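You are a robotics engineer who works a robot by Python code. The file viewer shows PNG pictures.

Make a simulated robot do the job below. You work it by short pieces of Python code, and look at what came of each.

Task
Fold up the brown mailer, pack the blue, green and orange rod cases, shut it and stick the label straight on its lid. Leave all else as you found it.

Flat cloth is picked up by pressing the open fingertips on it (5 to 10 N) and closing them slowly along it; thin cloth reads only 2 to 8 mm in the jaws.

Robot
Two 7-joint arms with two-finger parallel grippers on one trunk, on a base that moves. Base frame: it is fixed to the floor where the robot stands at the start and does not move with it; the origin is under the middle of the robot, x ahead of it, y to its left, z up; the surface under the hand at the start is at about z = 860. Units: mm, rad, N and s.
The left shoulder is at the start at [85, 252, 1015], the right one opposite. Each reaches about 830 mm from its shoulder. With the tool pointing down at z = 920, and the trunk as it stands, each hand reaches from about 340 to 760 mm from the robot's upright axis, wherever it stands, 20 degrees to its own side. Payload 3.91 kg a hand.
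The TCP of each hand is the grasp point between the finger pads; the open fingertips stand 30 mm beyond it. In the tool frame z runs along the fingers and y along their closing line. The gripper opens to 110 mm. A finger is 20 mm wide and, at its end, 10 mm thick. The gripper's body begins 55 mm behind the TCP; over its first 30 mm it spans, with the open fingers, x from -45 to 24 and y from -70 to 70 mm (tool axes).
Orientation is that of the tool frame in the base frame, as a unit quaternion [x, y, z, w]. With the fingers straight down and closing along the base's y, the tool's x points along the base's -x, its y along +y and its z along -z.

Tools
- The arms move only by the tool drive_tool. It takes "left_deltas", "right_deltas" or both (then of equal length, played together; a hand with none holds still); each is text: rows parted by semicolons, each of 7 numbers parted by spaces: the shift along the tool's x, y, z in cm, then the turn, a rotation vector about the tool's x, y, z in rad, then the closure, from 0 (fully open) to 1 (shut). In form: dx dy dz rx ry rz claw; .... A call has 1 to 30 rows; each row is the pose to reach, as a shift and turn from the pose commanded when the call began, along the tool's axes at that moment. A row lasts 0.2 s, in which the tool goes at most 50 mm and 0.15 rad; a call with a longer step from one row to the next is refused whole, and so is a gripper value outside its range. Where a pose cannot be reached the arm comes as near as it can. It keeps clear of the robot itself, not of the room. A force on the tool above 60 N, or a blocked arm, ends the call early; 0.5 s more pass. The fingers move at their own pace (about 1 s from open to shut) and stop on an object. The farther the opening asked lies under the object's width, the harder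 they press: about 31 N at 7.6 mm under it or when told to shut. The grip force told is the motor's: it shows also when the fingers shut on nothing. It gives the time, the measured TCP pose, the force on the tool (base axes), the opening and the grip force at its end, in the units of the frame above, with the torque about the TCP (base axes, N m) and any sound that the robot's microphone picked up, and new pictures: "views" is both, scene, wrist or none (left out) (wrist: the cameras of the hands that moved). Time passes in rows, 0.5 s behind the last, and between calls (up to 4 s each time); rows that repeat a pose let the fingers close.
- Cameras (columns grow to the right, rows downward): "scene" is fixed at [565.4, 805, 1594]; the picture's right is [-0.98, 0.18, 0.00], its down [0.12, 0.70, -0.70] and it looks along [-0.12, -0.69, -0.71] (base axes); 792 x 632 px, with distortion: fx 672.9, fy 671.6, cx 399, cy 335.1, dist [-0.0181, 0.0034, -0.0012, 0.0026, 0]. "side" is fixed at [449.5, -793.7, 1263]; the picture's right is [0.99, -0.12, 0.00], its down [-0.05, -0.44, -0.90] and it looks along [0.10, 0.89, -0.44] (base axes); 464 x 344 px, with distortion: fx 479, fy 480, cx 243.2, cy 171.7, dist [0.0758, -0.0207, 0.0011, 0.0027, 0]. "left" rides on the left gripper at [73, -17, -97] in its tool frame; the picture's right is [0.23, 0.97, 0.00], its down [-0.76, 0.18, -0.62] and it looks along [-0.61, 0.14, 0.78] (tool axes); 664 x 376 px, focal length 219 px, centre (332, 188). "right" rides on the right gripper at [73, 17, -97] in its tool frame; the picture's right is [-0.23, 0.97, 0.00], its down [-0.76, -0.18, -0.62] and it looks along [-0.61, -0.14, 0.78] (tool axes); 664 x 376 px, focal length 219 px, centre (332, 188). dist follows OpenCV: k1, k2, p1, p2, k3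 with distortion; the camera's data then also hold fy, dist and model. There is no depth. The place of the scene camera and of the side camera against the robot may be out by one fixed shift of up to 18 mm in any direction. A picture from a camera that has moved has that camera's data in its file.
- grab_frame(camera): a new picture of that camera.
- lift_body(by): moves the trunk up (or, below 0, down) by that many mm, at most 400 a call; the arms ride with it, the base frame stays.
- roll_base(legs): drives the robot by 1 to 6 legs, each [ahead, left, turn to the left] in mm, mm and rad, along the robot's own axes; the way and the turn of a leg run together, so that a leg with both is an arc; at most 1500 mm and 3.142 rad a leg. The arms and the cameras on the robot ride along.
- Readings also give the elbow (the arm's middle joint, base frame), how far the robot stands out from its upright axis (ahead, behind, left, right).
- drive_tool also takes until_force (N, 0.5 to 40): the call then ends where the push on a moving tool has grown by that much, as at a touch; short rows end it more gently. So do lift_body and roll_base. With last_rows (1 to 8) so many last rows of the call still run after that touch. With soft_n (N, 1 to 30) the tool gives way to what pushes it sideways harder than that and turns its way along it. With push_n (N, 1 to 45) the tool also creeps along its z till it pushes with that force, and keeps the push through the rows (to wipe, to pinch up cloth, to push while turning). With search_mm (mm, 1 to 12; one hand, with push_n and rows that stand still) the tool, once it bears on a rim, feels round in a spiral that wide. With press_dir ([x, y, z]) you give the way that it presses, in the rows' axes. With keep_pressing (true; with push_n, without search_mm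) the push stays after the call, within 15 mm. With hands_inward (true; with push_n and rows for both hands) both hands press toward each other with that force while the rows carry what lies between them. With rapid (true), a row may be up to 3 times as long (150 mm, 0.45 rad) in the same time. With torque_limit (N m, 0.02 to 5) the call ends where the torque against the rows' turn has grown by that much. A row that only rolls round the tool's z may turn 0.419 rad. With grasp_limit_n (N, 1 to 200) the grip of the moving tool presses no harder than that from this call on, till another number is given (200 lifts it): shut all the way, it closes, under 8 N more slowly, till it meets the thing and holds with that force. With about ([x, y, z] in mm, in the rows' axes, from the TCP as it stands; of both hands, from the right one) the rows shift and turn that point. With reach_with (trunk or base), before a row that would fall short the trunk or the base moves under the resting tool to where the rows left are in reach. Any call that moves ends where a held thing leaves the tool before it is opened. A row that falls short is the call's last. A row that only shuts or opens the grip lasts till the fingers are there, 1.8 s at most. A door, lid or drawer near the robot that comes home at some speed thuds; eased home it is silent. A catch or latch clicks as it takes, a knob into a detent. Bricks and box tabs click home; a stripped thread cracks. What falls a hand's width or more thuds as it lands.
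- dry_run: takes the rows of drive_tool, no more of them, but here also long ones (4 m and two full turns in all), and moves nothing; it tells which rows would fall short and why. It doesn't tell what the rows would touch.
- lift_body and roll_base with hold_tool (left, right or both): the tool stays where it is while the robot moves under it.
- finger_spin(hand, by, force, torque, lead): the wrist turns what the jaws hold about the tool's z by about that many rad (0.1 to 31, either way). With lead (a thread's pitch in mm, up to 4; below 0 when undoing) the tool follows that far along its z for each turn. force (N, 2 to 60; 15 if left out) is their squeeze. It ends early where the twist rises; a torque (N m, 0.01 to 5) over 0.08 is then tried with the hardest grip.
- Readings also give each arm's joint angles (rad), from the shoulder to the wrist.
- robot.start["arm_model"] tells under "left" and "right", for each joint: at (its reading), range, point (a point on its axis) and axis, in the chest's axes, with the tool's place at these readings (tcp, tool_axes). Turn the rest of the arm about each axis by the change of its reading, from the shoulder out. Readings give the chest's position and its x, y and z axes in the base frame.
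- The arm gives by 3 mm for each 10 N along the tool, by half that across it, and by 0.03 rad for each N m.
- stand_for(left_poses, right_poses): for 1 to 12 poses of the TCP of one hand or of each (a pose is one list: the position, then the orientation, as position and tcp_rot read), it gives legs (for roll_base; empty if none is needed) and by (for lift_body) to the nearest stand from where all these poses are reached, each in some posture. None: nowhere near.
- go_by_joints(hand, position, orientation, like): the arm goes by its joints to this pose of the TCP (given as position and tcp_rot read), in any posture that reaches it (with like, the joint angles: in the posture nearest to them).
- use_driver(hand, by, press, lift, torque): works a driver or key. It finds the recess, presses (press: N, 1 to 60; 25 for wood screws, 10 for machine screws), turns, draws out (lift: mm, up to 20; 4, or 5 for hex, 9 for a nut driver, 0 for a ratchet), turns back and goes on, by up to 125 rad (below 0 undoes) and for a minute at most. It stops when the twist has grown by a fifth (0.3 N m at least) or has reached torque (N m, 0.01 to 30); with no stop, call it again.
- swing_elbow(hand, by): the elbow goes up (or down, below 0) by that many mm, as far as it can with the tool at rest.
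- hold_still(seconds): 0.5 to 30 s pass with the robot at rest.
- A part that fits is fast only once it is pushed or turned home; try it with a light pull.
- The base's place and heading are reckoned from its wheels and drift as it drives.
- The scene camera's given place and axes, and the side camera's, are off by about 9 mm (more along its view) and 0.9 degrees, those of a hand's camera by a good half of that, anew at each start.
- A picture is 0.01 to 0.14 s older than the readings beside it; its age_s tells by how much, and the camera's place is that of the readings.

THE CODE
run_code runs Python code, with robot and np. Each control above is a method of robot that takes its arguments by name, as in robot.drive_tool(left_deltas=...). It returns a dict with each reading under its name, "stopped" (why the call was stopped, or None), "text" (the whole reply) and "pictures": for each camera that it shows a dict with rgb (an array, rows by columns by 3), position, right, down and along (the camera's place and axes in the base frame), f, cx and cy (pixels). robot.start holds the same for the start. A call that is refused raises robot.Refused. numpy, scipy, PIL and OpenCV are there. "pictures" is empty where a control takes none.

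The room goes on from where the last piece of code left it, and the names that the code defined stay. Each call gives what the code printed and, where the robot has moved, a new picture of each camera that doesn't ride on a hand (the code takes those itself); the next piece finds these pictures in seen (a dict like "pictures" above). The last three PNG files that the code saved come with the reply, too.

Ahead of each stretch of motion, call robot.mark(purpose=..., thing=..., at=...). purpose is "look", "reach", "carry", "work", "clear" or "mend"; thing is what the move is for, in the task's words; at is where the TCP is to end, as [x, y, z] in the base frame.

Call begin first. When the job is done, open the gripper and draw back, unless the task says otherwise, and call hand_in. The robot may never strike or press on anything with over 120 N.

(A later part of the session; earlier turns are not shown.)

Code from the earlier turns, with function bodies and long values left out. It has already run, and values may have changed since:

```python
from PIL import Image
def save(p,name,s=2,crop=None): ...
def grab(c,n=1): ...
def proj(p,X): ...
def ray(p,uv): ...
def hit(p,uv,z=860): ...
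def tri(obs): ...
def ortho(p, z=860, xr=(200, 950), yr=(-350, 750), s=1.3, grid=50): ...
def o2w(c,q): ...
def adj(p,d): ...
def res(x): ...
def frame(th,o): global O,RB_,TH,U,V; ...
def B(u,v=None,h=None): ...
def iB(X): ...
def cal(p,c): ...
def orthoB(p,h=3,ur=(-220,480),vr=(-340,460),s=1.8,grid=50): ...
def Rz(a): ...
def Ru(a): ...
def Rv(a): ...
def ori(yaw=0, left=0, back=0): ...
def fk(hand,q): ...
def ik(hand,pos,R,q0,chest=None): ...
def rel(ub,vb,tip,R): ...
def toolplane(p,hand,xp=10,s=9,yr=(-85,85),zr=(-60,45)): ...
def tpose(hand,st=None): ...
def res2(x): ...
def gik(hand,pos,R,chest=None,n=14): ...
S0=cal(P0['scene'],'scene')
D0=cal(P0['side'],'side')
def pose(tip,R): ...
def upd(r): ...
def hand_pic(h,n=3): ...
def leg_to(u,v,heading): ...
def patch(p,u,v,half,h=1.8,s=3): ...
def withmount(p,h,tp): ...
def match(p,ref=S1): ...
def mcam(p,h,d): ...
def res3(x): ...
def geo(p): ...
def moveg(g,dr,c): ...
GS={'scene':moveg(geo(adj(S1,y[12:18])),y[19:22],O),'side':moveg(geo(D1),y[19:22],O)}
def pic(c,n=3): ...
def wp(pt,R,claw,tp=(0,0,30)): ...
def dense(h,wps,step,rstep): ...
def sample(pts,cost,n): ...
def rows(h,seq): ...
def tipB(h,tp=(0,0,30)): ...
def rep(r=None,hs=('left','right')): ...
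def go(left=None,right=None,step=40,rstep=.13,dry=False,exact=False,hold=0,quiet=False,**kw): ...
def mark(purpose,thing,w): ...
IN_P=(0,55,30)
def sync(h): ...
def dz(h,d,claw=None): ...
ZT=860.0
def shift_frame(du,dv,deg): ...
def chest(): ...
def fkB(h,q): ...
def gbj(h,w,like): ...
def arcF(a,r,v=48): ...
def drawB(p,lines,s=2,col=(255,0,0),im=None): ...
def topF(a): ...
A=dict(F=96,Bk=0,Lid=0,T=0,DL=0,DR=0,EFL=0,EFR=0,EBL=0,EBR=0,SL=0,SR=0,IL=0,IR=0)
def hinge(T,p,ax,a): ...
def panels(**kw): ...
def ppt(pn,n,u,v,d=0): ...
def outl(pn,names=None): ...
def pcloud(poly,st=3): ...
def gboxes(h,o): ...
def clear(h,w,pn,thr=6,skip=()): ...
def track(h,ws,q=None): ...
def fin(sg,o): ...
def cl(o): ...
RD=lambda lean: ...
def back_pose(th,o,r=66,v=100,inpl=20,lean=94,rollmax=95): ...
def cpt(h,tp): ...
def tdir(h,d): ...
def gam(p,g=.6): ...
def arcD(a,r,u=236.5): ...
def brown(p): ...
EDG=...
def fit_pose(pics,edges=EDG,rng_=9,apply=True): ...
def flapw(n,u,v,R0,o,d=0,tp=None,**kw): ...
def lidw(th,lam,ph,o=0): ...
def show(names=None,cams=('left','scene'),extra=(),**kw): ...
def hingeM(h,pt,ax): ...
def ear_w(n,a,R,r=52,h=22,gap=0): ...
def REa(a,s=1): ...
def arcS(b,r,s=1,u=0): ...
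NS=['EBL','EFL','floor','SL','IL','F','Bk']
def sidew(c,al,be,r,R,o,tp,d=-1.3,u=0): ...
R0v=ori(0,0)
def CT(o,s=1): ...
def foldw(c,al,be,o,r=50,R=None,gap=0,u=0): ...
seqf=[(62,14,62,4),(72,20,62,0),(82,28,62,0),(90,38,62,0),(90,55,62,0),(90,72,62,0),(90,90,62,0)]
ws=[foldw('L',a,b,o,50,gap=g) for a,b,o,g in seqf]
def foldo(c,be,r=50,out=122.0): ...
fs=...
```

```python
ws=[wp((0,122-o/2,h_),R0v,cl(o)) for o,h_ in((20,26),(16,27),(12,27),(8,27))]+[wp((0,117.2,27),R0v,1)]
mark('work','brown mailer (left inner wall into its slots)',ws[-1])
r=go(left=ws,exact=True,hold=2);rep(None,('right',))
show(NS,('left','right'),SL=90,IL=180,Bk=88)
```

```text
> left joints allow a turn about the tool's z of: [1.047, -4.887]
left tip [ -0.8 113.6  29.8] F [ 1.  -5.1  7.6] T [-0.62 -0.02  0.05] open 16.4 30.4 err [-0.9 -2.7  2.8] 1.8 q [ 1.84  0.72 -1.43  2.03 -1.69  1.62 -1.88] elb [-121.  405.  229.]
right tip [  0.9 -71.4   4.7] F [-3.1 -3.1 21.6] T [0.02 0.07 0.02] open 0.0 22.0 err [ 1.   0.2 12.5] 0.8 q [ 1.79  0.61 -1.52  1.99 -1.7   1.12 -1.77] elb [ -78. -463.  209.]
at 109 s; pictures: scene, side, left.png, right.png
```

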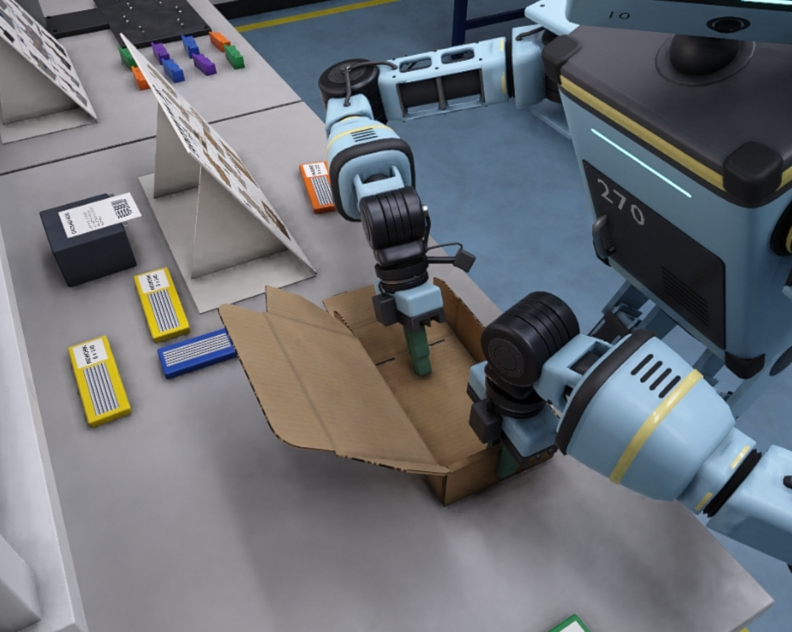

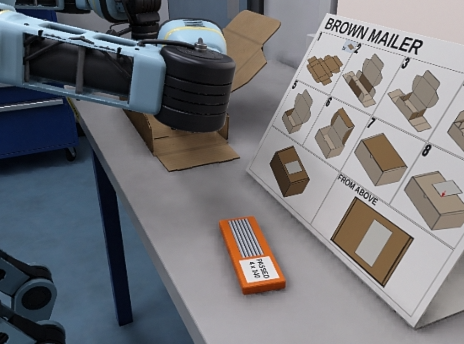

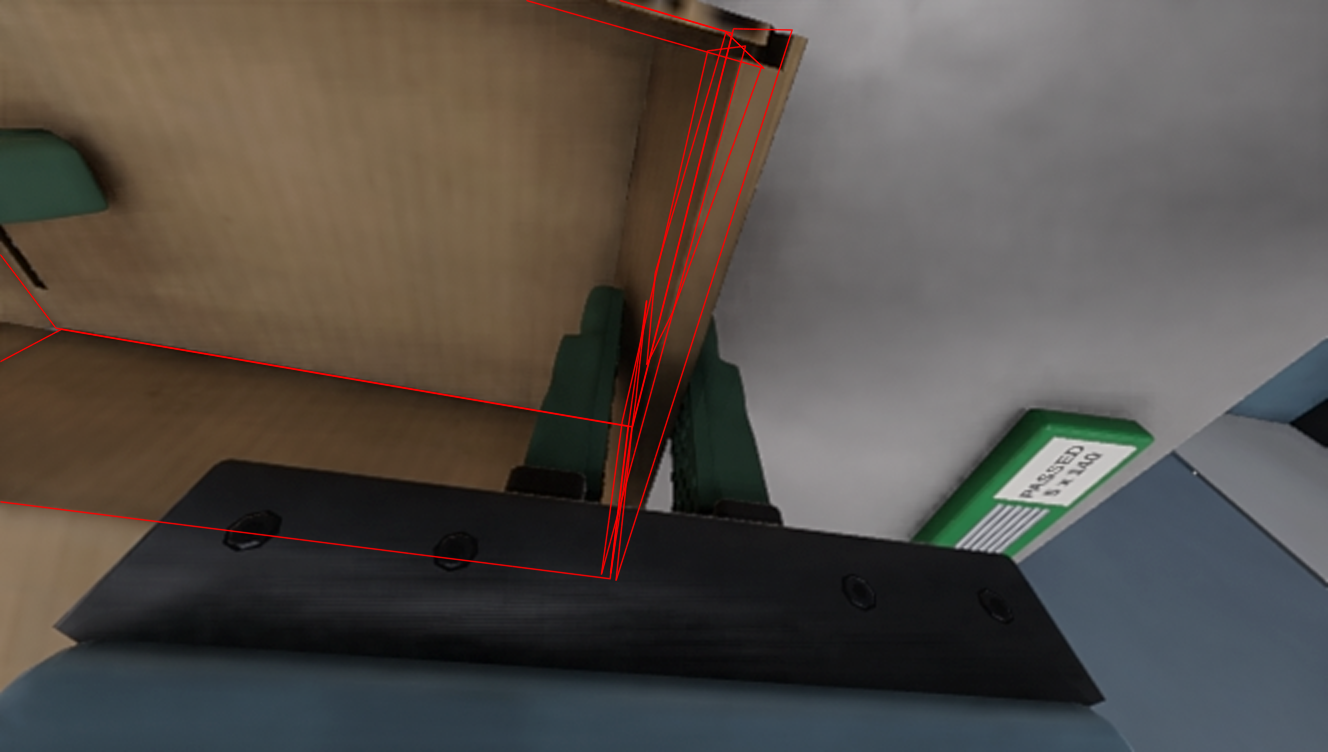

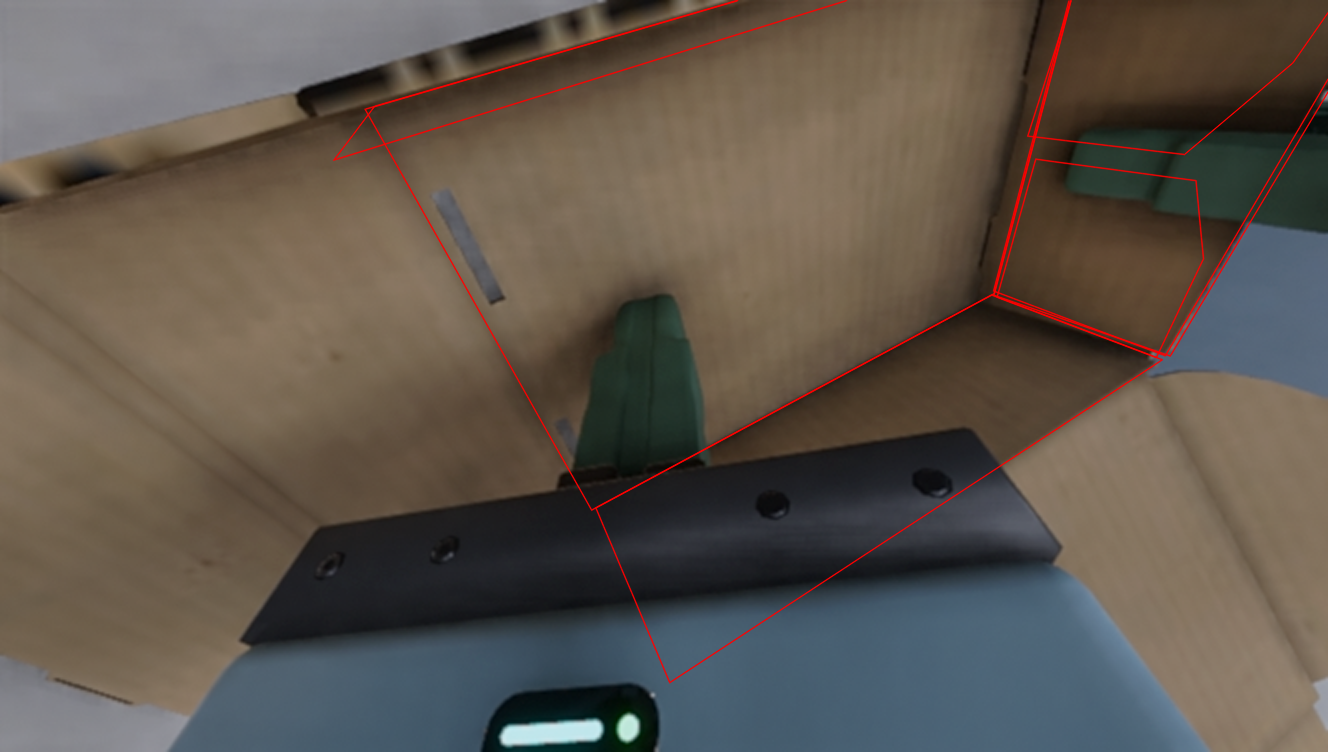

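```python
Lq=pic('left',6);Rq=pic('right',6)
save(gam(Lq,.55),'a.png',6,(280,0,440,200));save(gam(Rq,.55),'b.png',6,(460,0,664,200))
for uv in((326,30),(318,80),(312,125)):print(iB(hit(Lq,uv,ZT+2.5)).round(1))
print(r['text'])
```

```text
[-65.5 100.6   2.5]
[-39.8 100.9   2.5]
[-10.4 102.1   2.5]
clock: 108.5
left_position: [365.4, 388.7, 919.8]
left_tcp_rot: [-0.155, 0.988, -0.015, 0.003]
left_force: [2.5, -4.6, 7.6]
left_mean force: [1.92, -4.74, 8.04]
left_ft_torque: [-0.58, -0.21, 0.05]
left_opening: 16.4
left_gripper_force: 30.4
left_joint angles: [1.838, 0.723, -1.428, 2.03, -1.689, 1.616, -1.881]
left_elbow: [162.0, 628.0, 1089.2]
right_position: [428.6, 200.0, 891.7]
right_tcp_rot: [-0.155, 0.963, 0.22, -0.035]
right_force: [-2.0, -3.9, 21.6]
right_mean force: [-1.13, -3.13, 22.27]
right_ft_torque: [0.0, 0.07, 0.02]
right_opening: 0.0
right_gripper_force: 22.0
right_joint angles: [1.794, 0.614, -1.525, 1.986, -1.705, 1.124, -1.77]
right_elbow: [469.9, -184.4, 1069.3]
left joints allow a turn about the tool's z of: [1.047, -4.887]
trunk travel left (down, up): [-402.0, 113.0]
robot x, y, heading: [0.7, 98.3, 0.341]
stands out: [485.0, 291.0, 516.0, 482.0]
chest position: [44.8, 105.5, 1148.1]
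chest axes: [[0.8427, 0.3004, -0.4468], [-0.3355, 0.942, 0.0007], [0.4211, 0.1493, 0.8946]]
at 109 s; pictures: a.png, b.png
```

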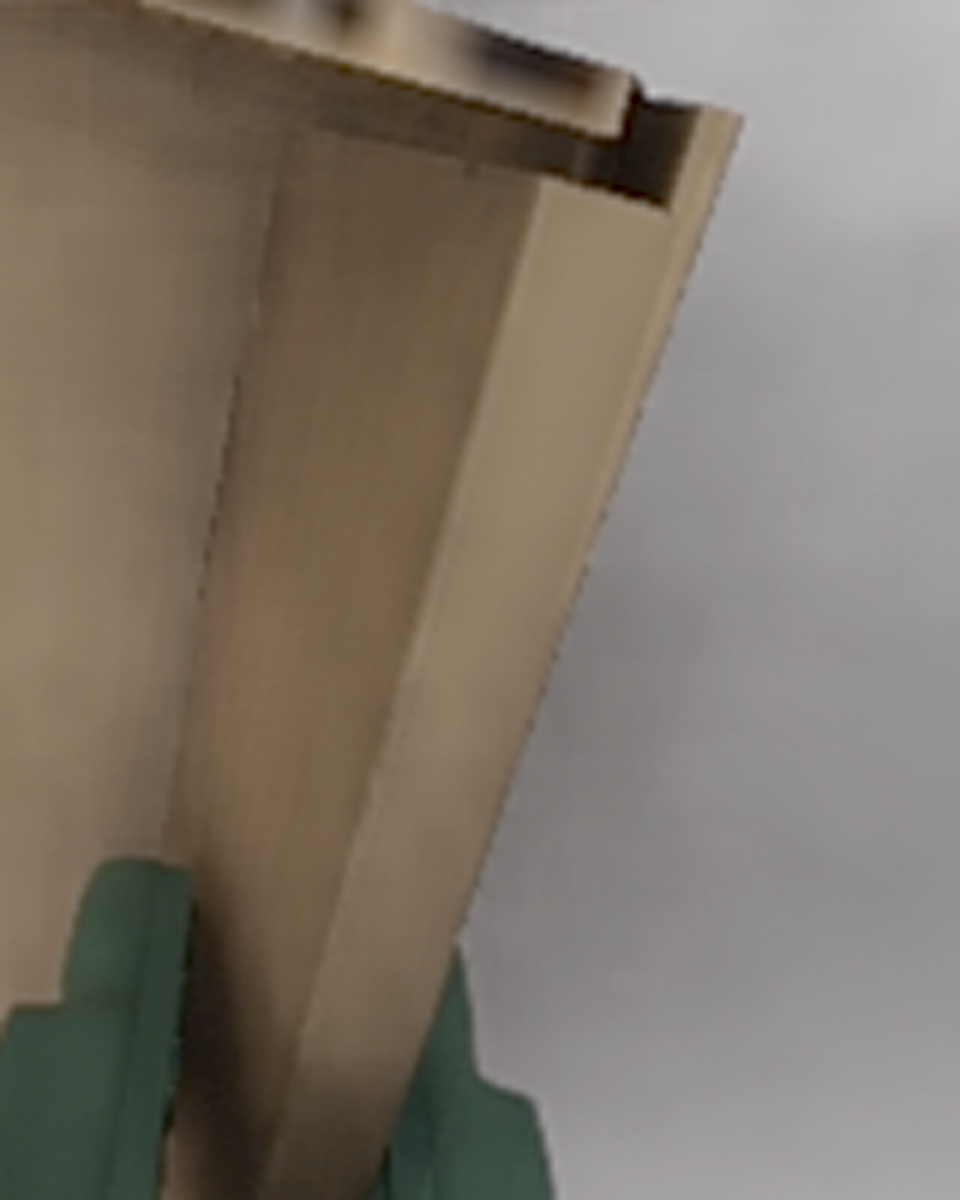

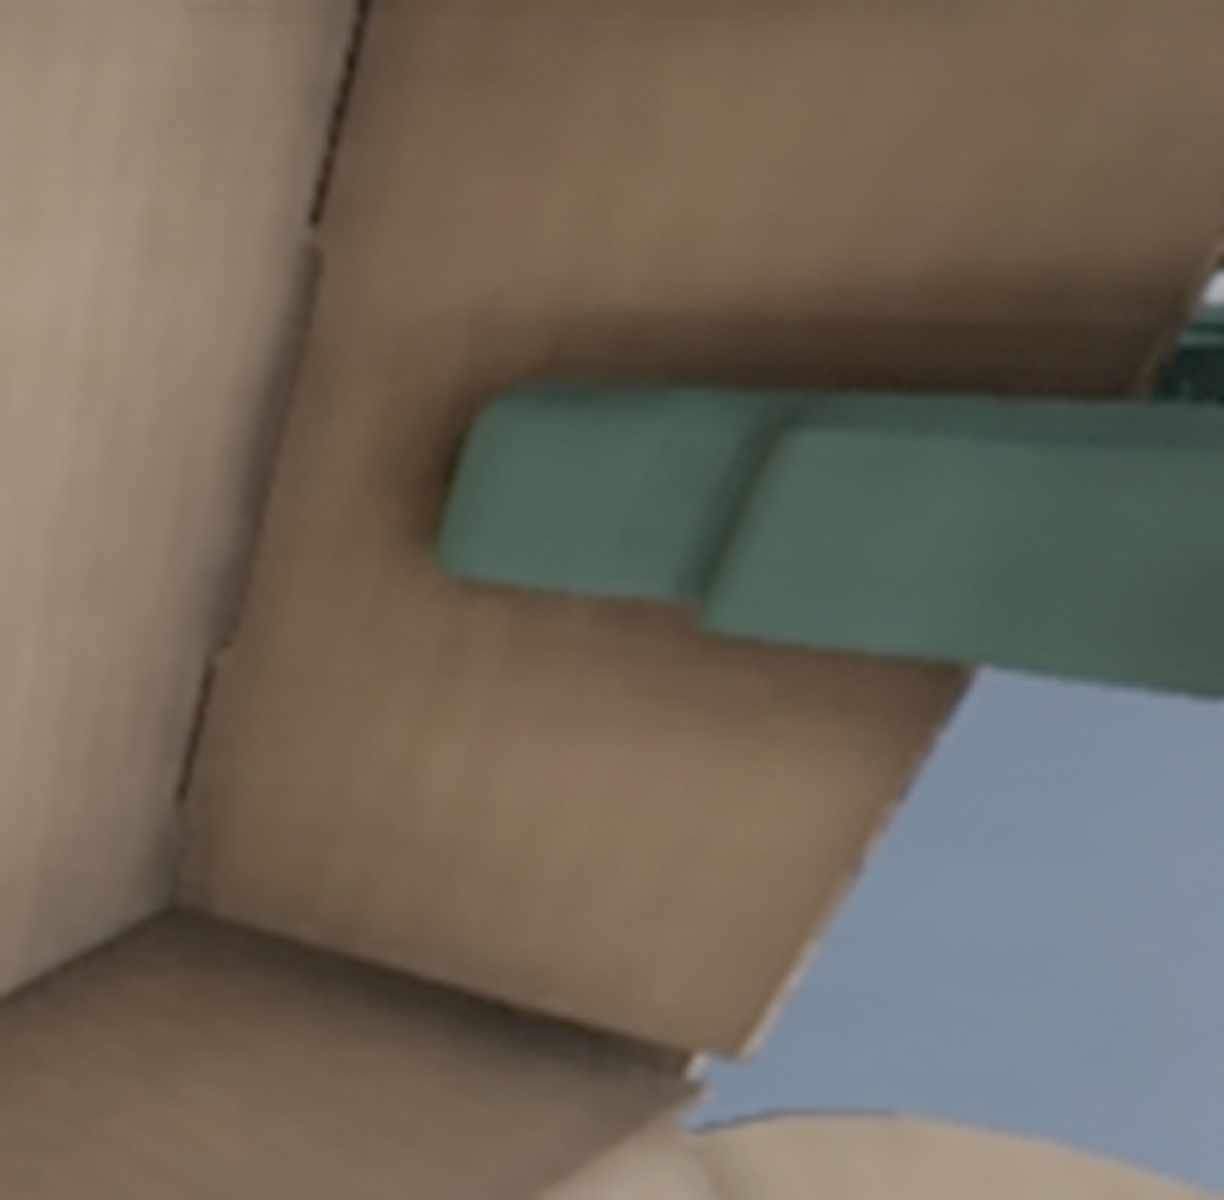

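```python
ws=[wp((0,117,29.5),ori(0,2.5),1),wp((0,117,31),ori(0,5),1),wp((0,117.5,31.5),ori(0,7.5),1)]
mark('work','brown mailer (left inner wall into its slots)',ws[-1])
r=go(left=ws,exact=True,hold=2);rep(None,('right',))
Lq=pic('left',4);Rq=pic('right',4)
save(gam(Lq,.55),'a.png',5,(280,0,440,200));save(gam(Rq,.55),'b.png',5,(460,0,664,200))
```

```text
> left joints allow a turn about the tool's z of: [1.047, -4.887]
left tip [ -1.9 116.1  31.1] F [ 0.7 -9.1  0.2] T [1.19 0.07 0.05] open 12.6 29.9 err [-1.8 -2.3 -0.3] 1.6 q [ 1.81  0.77 -1.4   2.04 -1.67  1.56 -1.92] elb [-132.  419.  224.]
right tip [  0.8 -70.6   5. ] F [-2.4  0.  21.3] T [0.09 0.05 0.01] open 0.0 21.7 err [ 0.8  0.9 12.8] 1.0 q [ 1.79  0.61 -1.52  1.98 -1.7   1.12 -1.77] elb [ -79. -464.  211.]
at 110 s; pictures: scene, side, a.png, b.png
```

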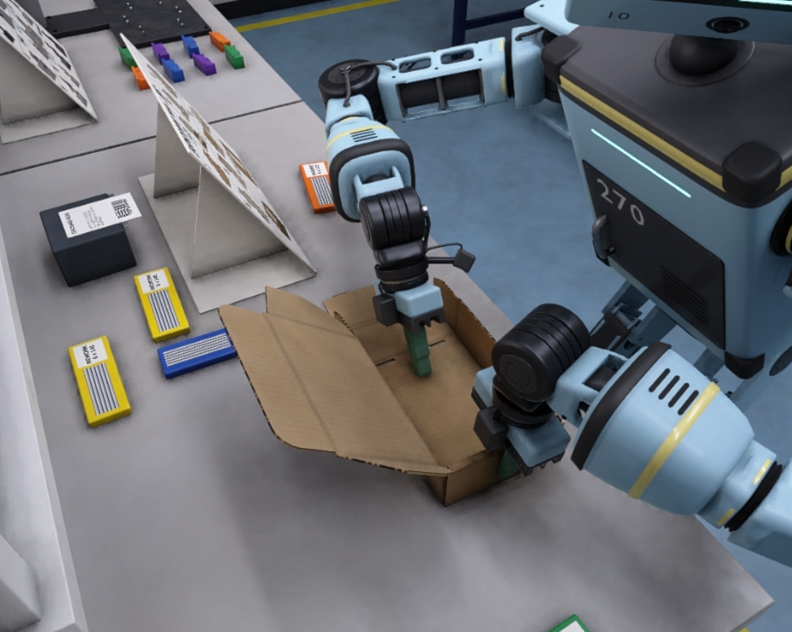

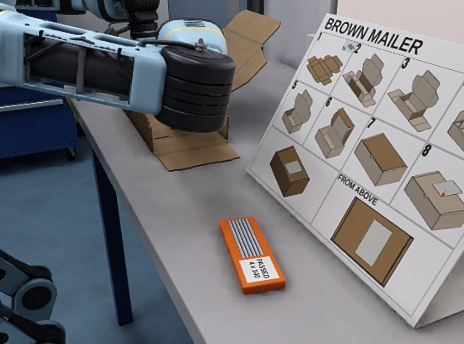

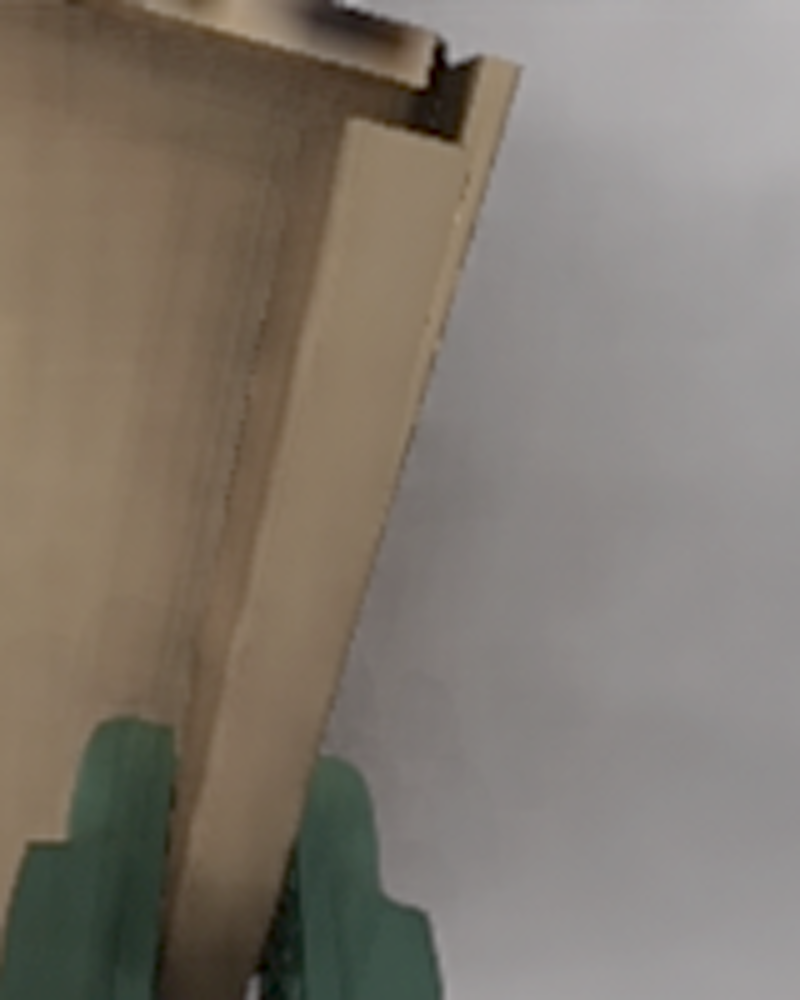

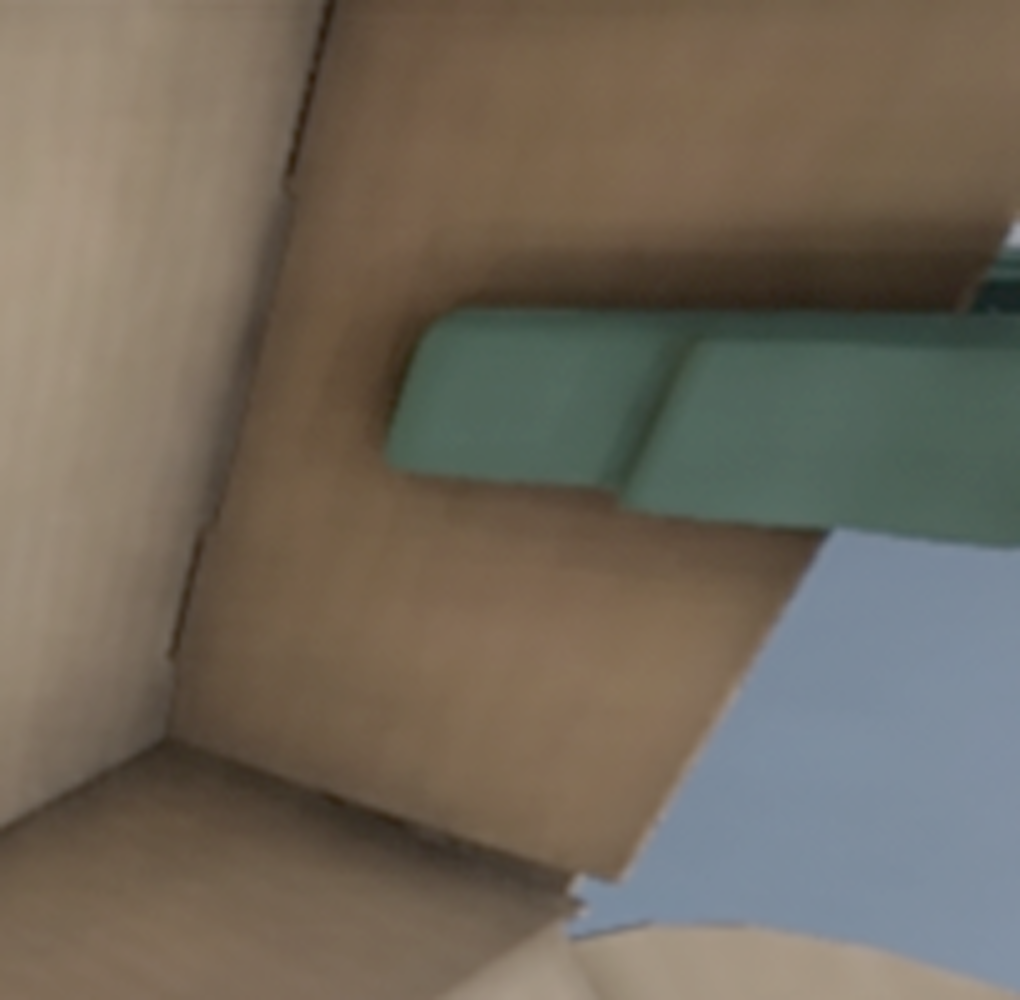

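```python
ws=[wp((0,115,30),ori(0,4),cl(20)),wp((0,114.5,24),ori(0,1),cl(21)),wp((0,114.5,15),R0v,cl(21)),wp((0,114.5,8),R0v,cl(21))]
mark('work','brown mailer (left inner wall into its slots)',ws[-1])
r=go(left=ws,exact=True)
ws=[wp((0,116,9),R0v,cl(14)),wp((0,117.5,9.5),R0v,cl(8)),wp((0,118,10),ori(0,1),1)]
r=go(left=ws,exact=True,hold=2);rep(None,('right',))
Lq=pic('left',4);Rq=pic('right',4)
save(gam(Lq,.55),'a.png',5,(280,0,440,200));save(gam(Rq,.55),'b.png',5,(460,0,664,200))
```

```text
> left joints allow a turn about the tool's z of: [1.047, -4.887]
left tip [ -1.  114.3   8.6] F [ 0.7 -1.5  1.3] T [-0.02 -0.05 -0.01] open 20.5 0.9 err [-0.9  0.1  0.6] 0.6 q [ 1.81  0.71 -1.45  2.02 -1.73  1.61 -1.88] elb [-121.  400.  220.]
  > left joints allow a turn about the tool's z of: [1.047, -4.887]
left tip [ -0.4 117.5   9.9] F [ 2.5 -2.8 -2.6] T [ 0.74 -0.14 -0.03] open 8.9 30.8 err [-0.4 -0.9 -0.1] 0.7 q [ 1.81  0.72 -1.45  2.02 -1.74  1.61 -1.88] elb [-122.  402.  222.]
right tip [  0.9 -70.7   4.9] F [-3.2 -0.8 22.7] T [0.08 0.09 0.04] open 0.0 21.6 err [ 0.9  1.  12.7] 0.7 q [ 1.79  0.61 -1.52  1.99 -1.7   1.12 -1.77] elb [ -79. -464.  211.]
at 112 s; pictures: scene, side, a.png, b.png
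```

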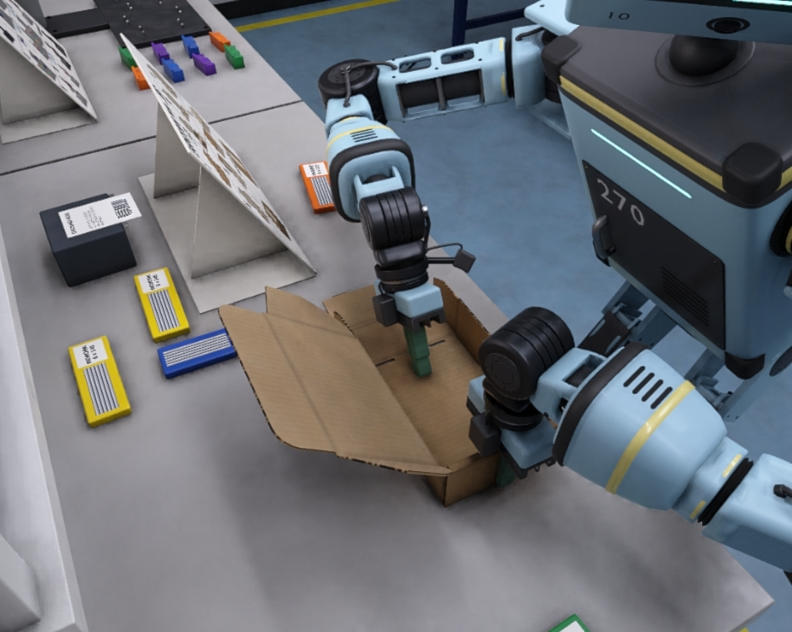

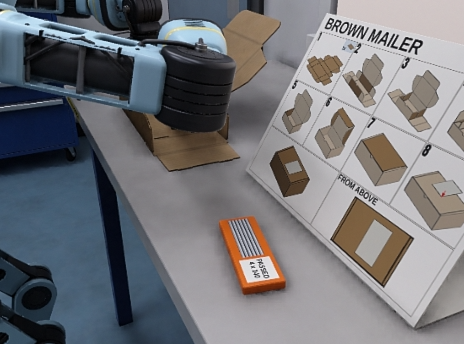

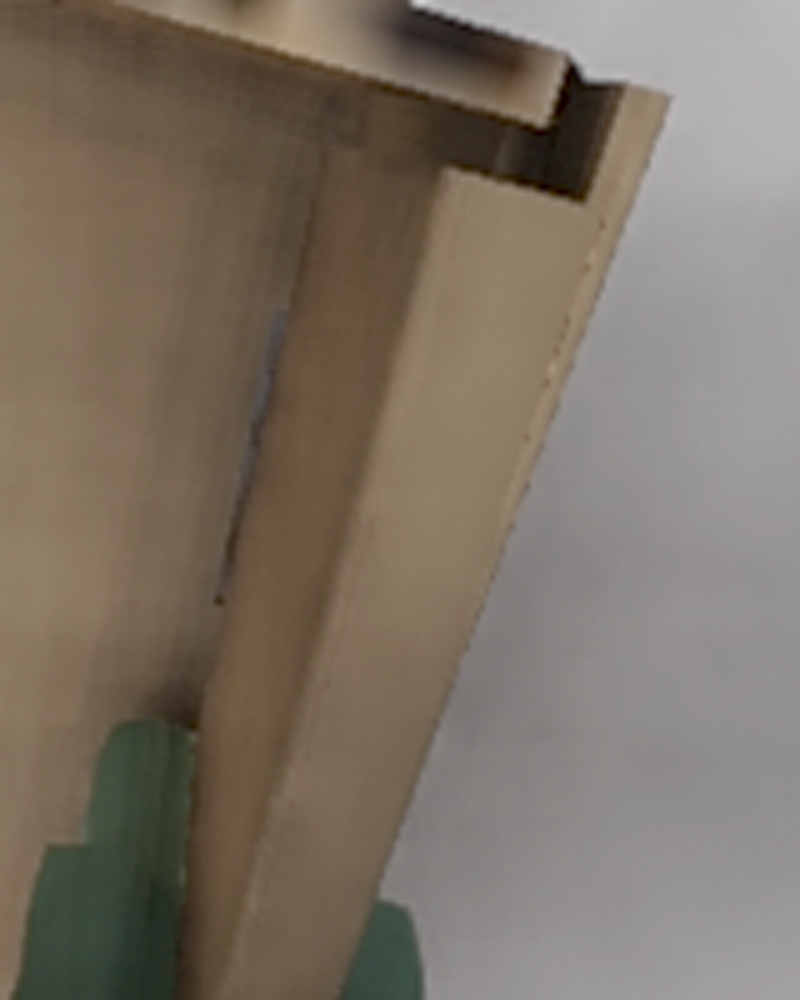

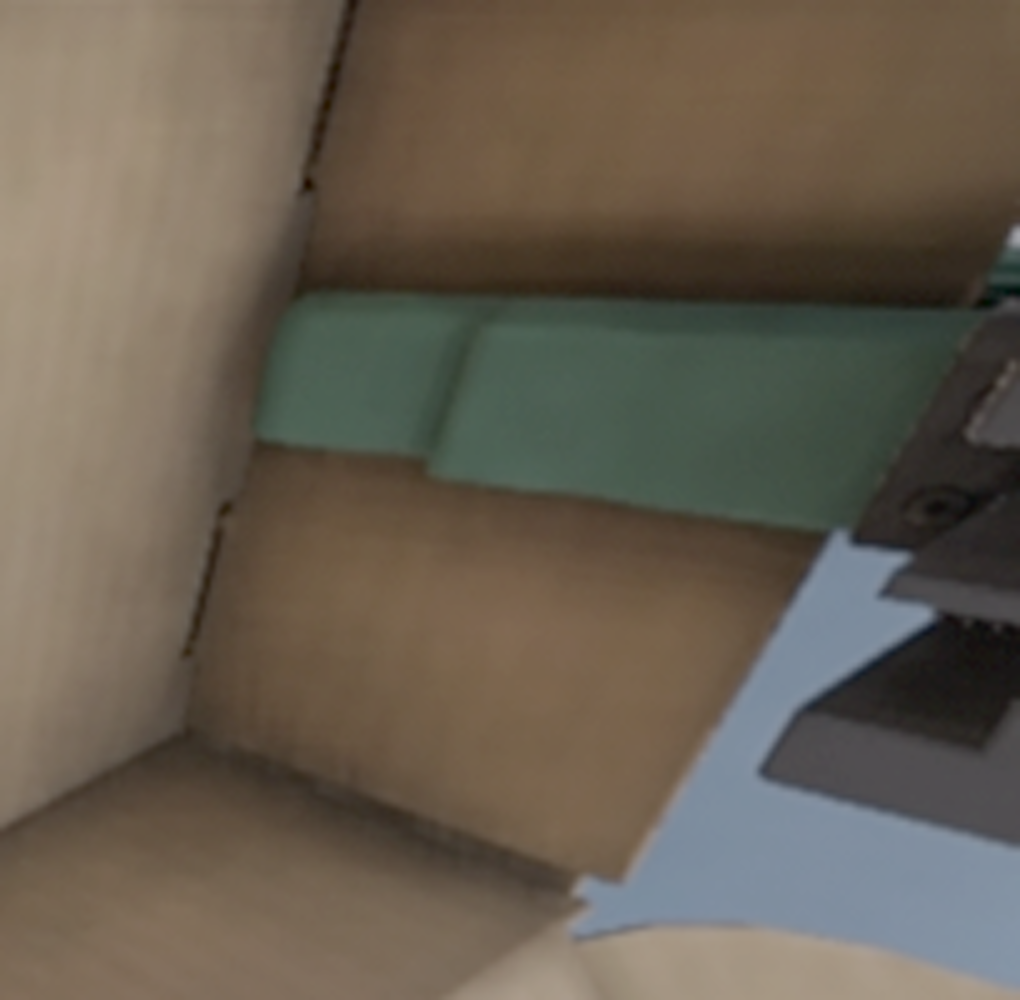

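```python
print([k for k in r if not k.startswith(('left','right'))])
ws=[wp((0,118,10),R0v,1)]*2+[wp((0,118,h_),ori(0,-.5),1) for h_ in(7,4,1)]
r=go(left=ws,exact=True,hold=2,grasp_limit_n=8);rep(None,('right',))
Lq=pic('left',4);Rq=pic('right',4)
save(gam(Lq,.55),'a.png',5,(280,0,440,200));save(gam(Rq,.55),'b.png',5,(460,0,664,200))
```

```text
['stopped', 'text', 'clock', 'trunk travel left (down, up)', 'robot x, y, heading', 'stands out', 'chest position', 'chest axes', 'pictures']
  > left joints allow a turn about the tool's z of: [1.047, -4.887]
left tip [ -1.3 119.4   7.7] F [-1.9  1.7 10.2] T [ 0.11 -0.05  0.01] open 9.3 9.3 err [-1.5  1.7  6.7] 0.8 q [ 1.8   0.72 -1.46  2.02 -1.75  1.61 -1.88] elb [-121.  401.  219.]
right tip [  0.8 -70.5   5. ] F [-1.3 -1.2 20.7] T [0.07 0.02 0.03] open 0.0 21.5 err [ 0.8  1.1 12.8] 0.9 q [ 1.79  0.61 -1.52  1.98 -1.71  1.12 -1.77] elb [ -79. -464.  211.]
at 114 s; pictures: scene, side, a.png, b.png
```

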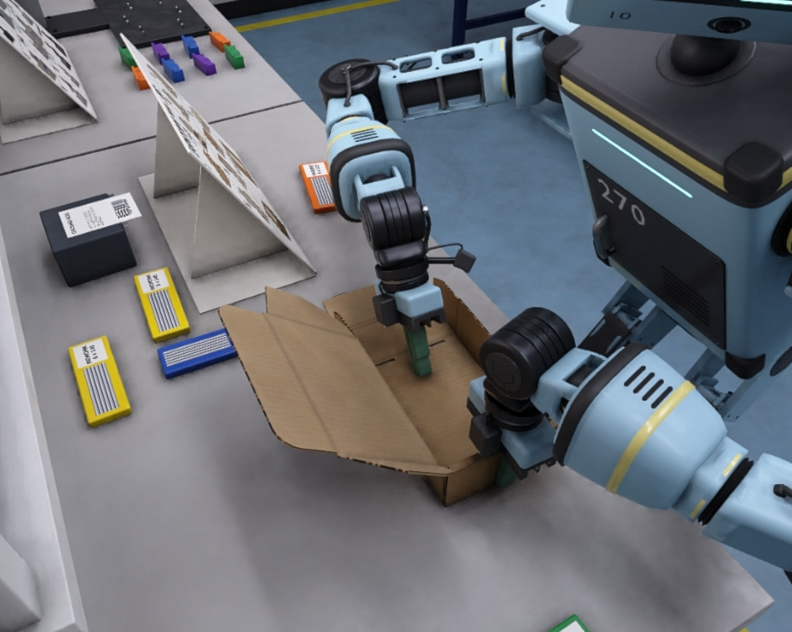

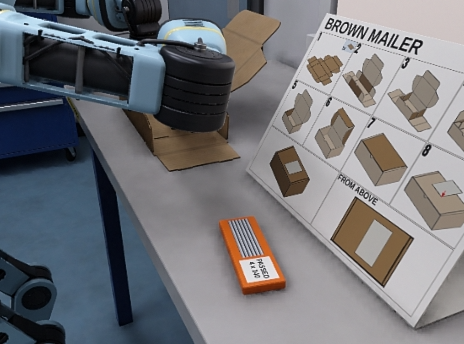

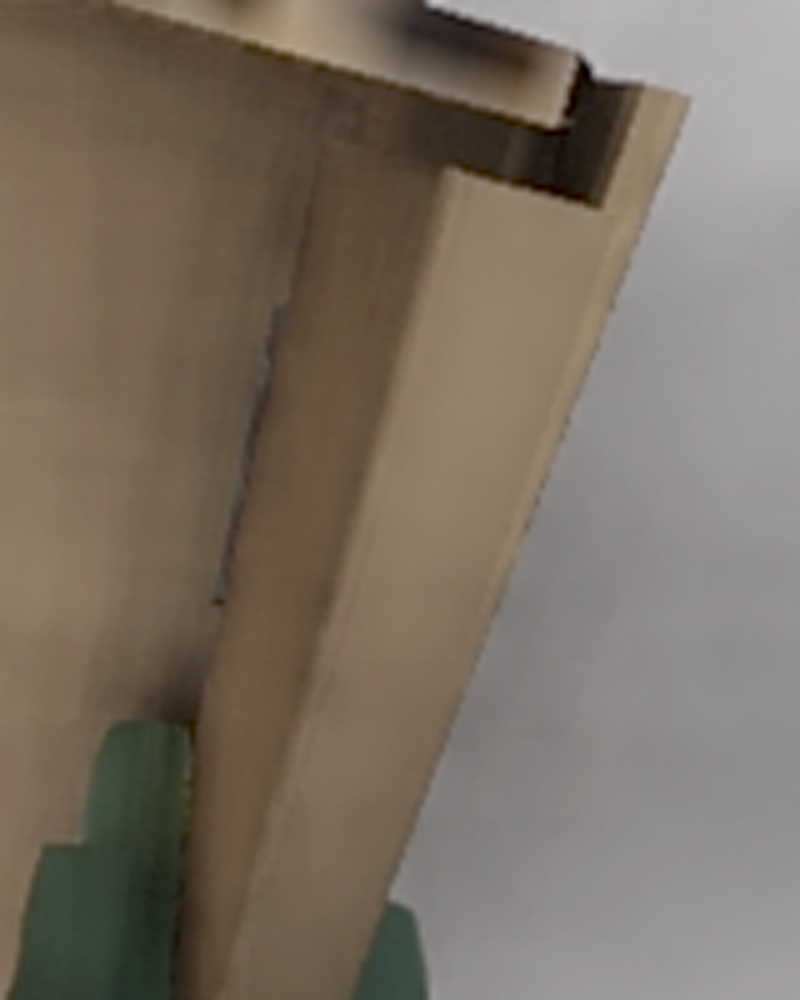

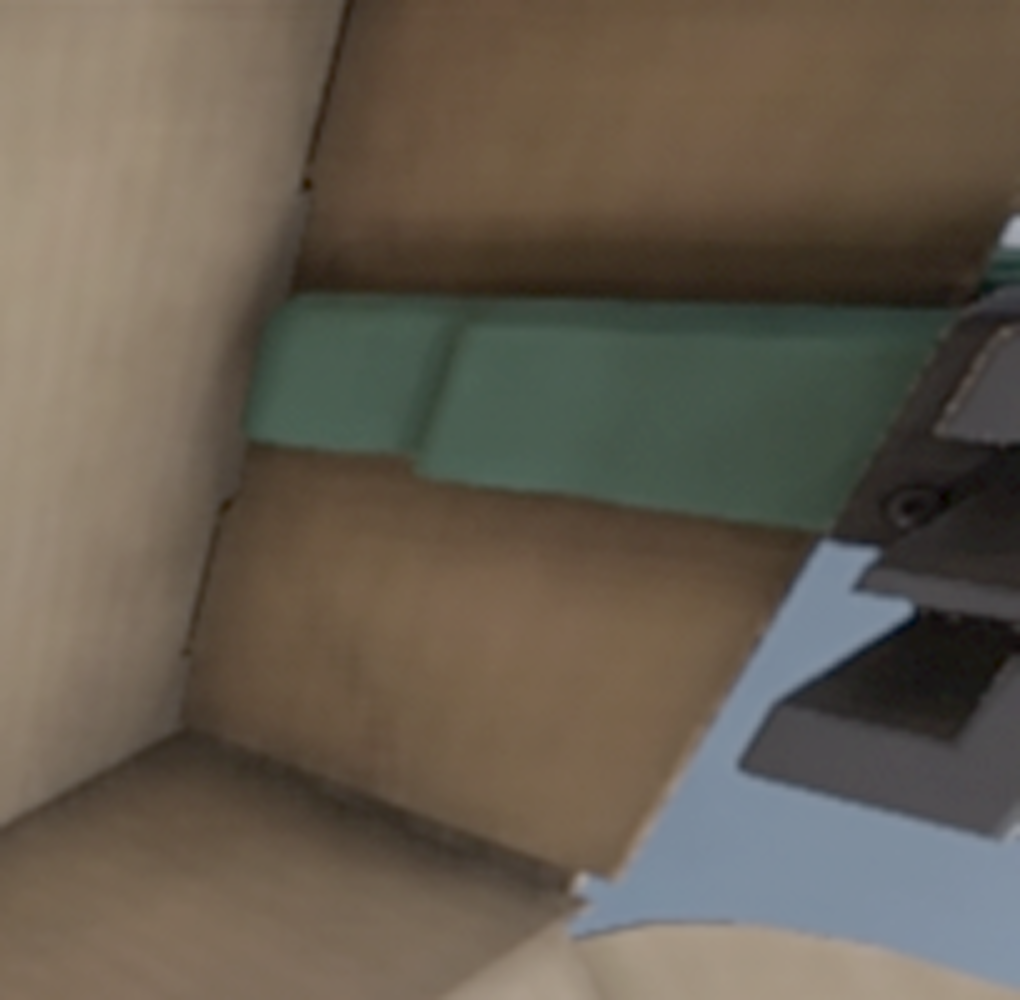

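```python
r=go(left=[wp((0,118.5,h_),ori(0,-1),1) for h_ in(-2,-5)],exact=True,hold=1,grasp_limit_n=12)
ws=[wp((0,118.5,2),R0v,1),wp((0,118.5,7),R0v,1),wp((0,118.5,7.5),R0v,cl(25)),wp((0,115,8),R0v,cl(45)),wp((0,112,8),R0v,cl(62))]
mark('clear','brown mailer (left side wall)',ws[-1])
r=go(left=ws,exact=True,hold=1,grasp_limit_n=200)
Lq=pic('left',4);Rq=pic('right',4)
save(gam(Lq,.55),'a.png',4,(240,0,480,240));save(gam(Rq,.55),'b.png',5,(460,0,664,200))
```

```text
> left joints allow a turn about the tool's z of: [1.047, -4.887]
  > heard: click, click
left tip [ -0.6 117.4   3.2] F [-2.6 -2.3 16.3] T [ 0.03 -0.13  0.04] open 9.3 12.7 err [-0.9 -0.5  8.2] 1.3 q [ 1.79  0.72 -1.46  2.02 -1.76  1.6  -1.88] elb [-124.  402.  217.]
  > left joints allow a turn about the tool's z of: [1.047, -4.887]
left tip [ -0.6 111.    8.7] F [-0.2  0.4  0. ] T [0.01 0.01 0.01] open 62.2 0.0 err [-0.7 -0.7  0.7] 0.6 q [ 1.8   0.7  -1.45  2.02 -1.74  1.61 -1.87] elb [-118.  399.  216.]
at 116 s; pictures: scene, side, a.png, b.png
```

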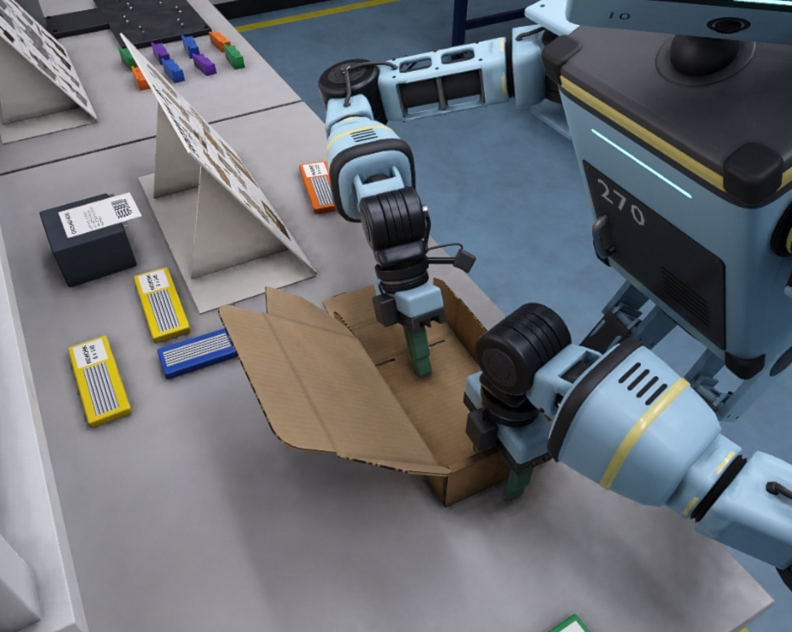

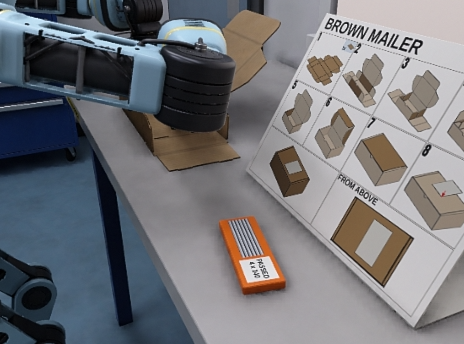

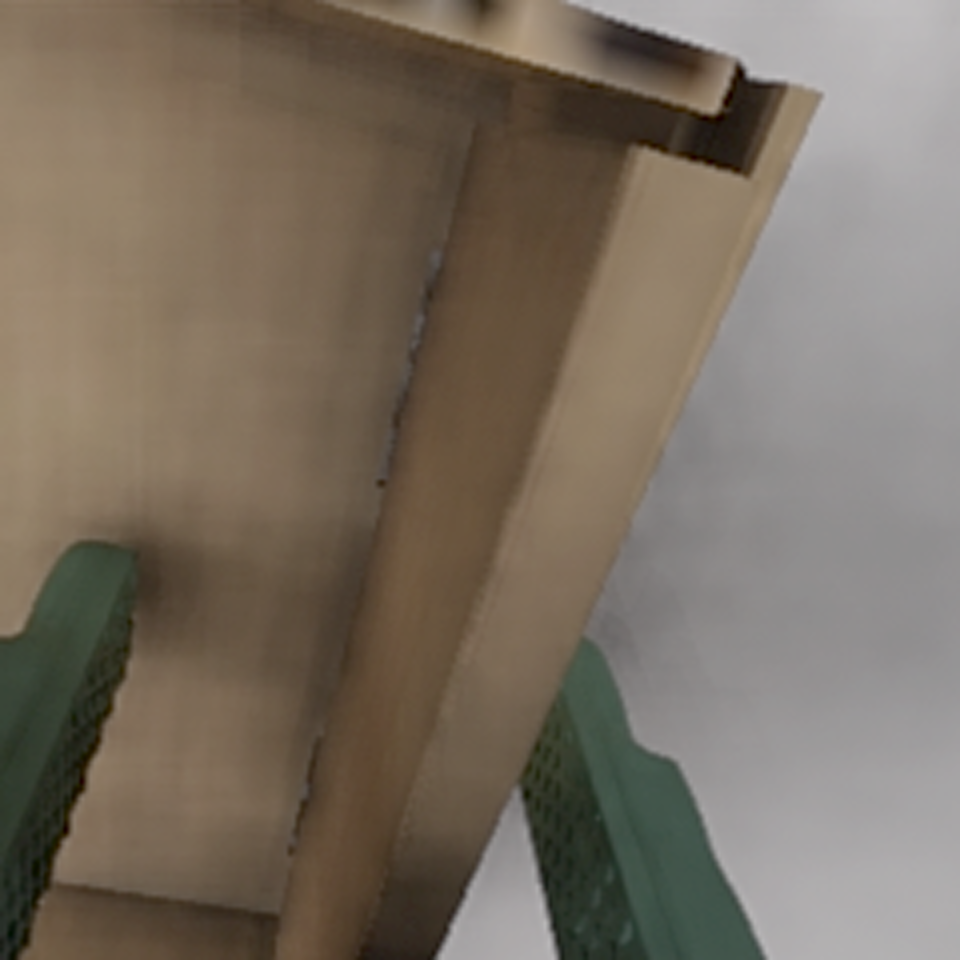

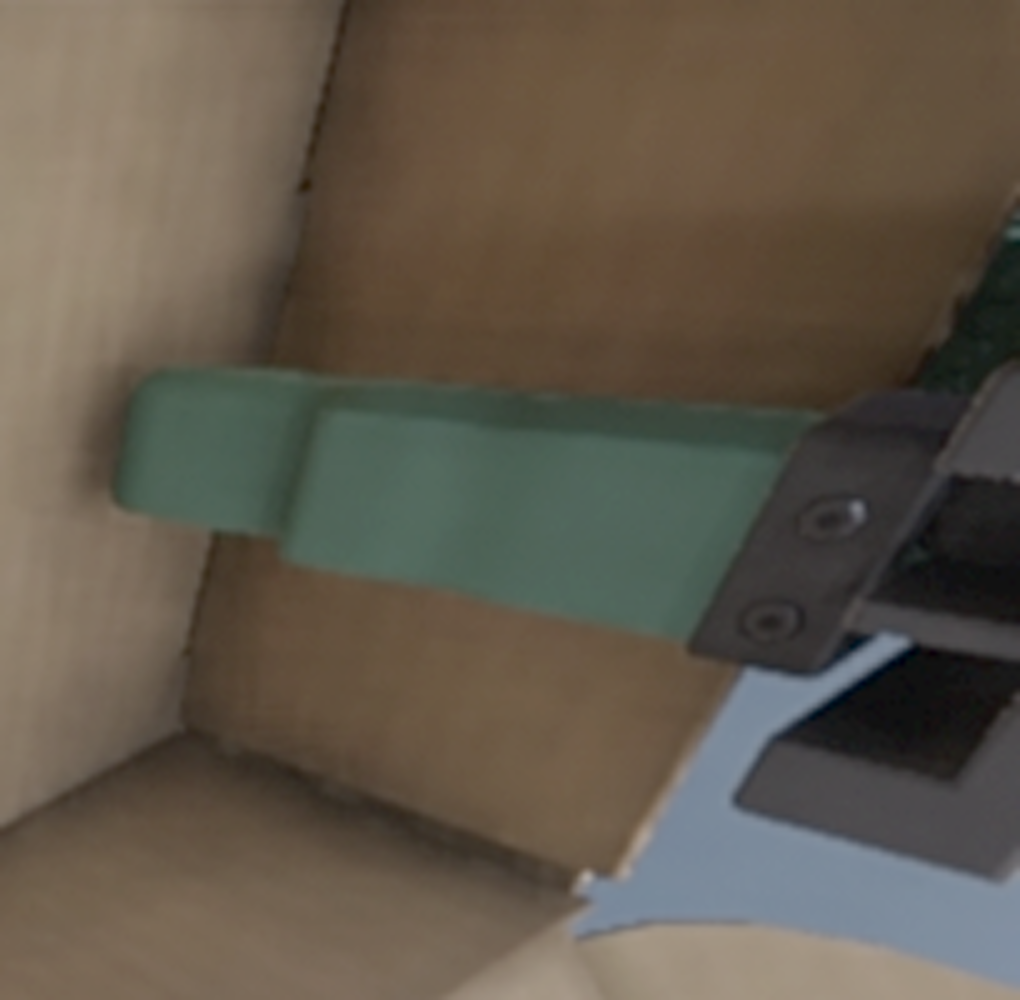

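```python
w=wp((0,112,-7),ori(0,-1),cl(62));mark('work','brown mailer (hold the floor down)',w)
go(left=[w],step=5,hold=1)
S5=pic('scene');D5=pic('side')
fit_pose([S5,pic('right')],EDG[3:6],6,apply=False)
S0n=dict(S0);S0n.update(GS['scene']);D0n=dict(D0);D0n.update(GS['side'])
for n,a,b in(('card top',(188,151.5),(326.7,14)),('card foot',(316,274),(246.5,171))):
    X,e=tri([(S0n,a),(D0n,b)]);print(n,iB(X).round(),e);globals()['CARD_'+n[5:]]=X
print('far foot',iB(hit(D0n,(415,328),ZT)).round())
A.update(SL=90,IL=180,Bk=87,EBL=90,EFL=90,F=91)
Image.fromarray(drawB(pic('right'),outl(panels(),['floor','SR','IR','IL','EFR','EBR']))).save('r.png')
Image.fromarray(drawB(pic('left'),outl(panels(),['floor','SL','IL','F','Bk']))).save('l.png')
```

```text
> left joints allow a turn about the tool's z of: [1.047, -4.887]
left tip [  0.1 111.7   1. ] F [-4.   4.1 20.7] T [-0.61  0.17 -0.04] open 61.5 0.1 err [0.1 0.4 8. ] 1.5 q [ 1.79  0.7  -1.46  2.01 -1.76  1.6  -1.88] elb [-121.  395.  215.]
n 23 du,dv,deg,grow [10.9  0.4] -2.28 -0.0 med 0.42
card top [ 205. -332.  260.] [array([0.4, 0.2]), array([ 0.2, -0.2])]
card foot [  55. -335.   -1.] [array([-0.4, -0. ]), array([-0.4,  0. ])]
far foot [  63. -755.    0.]
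at 117 s; pictures: scene, side, r.png, l.png
```

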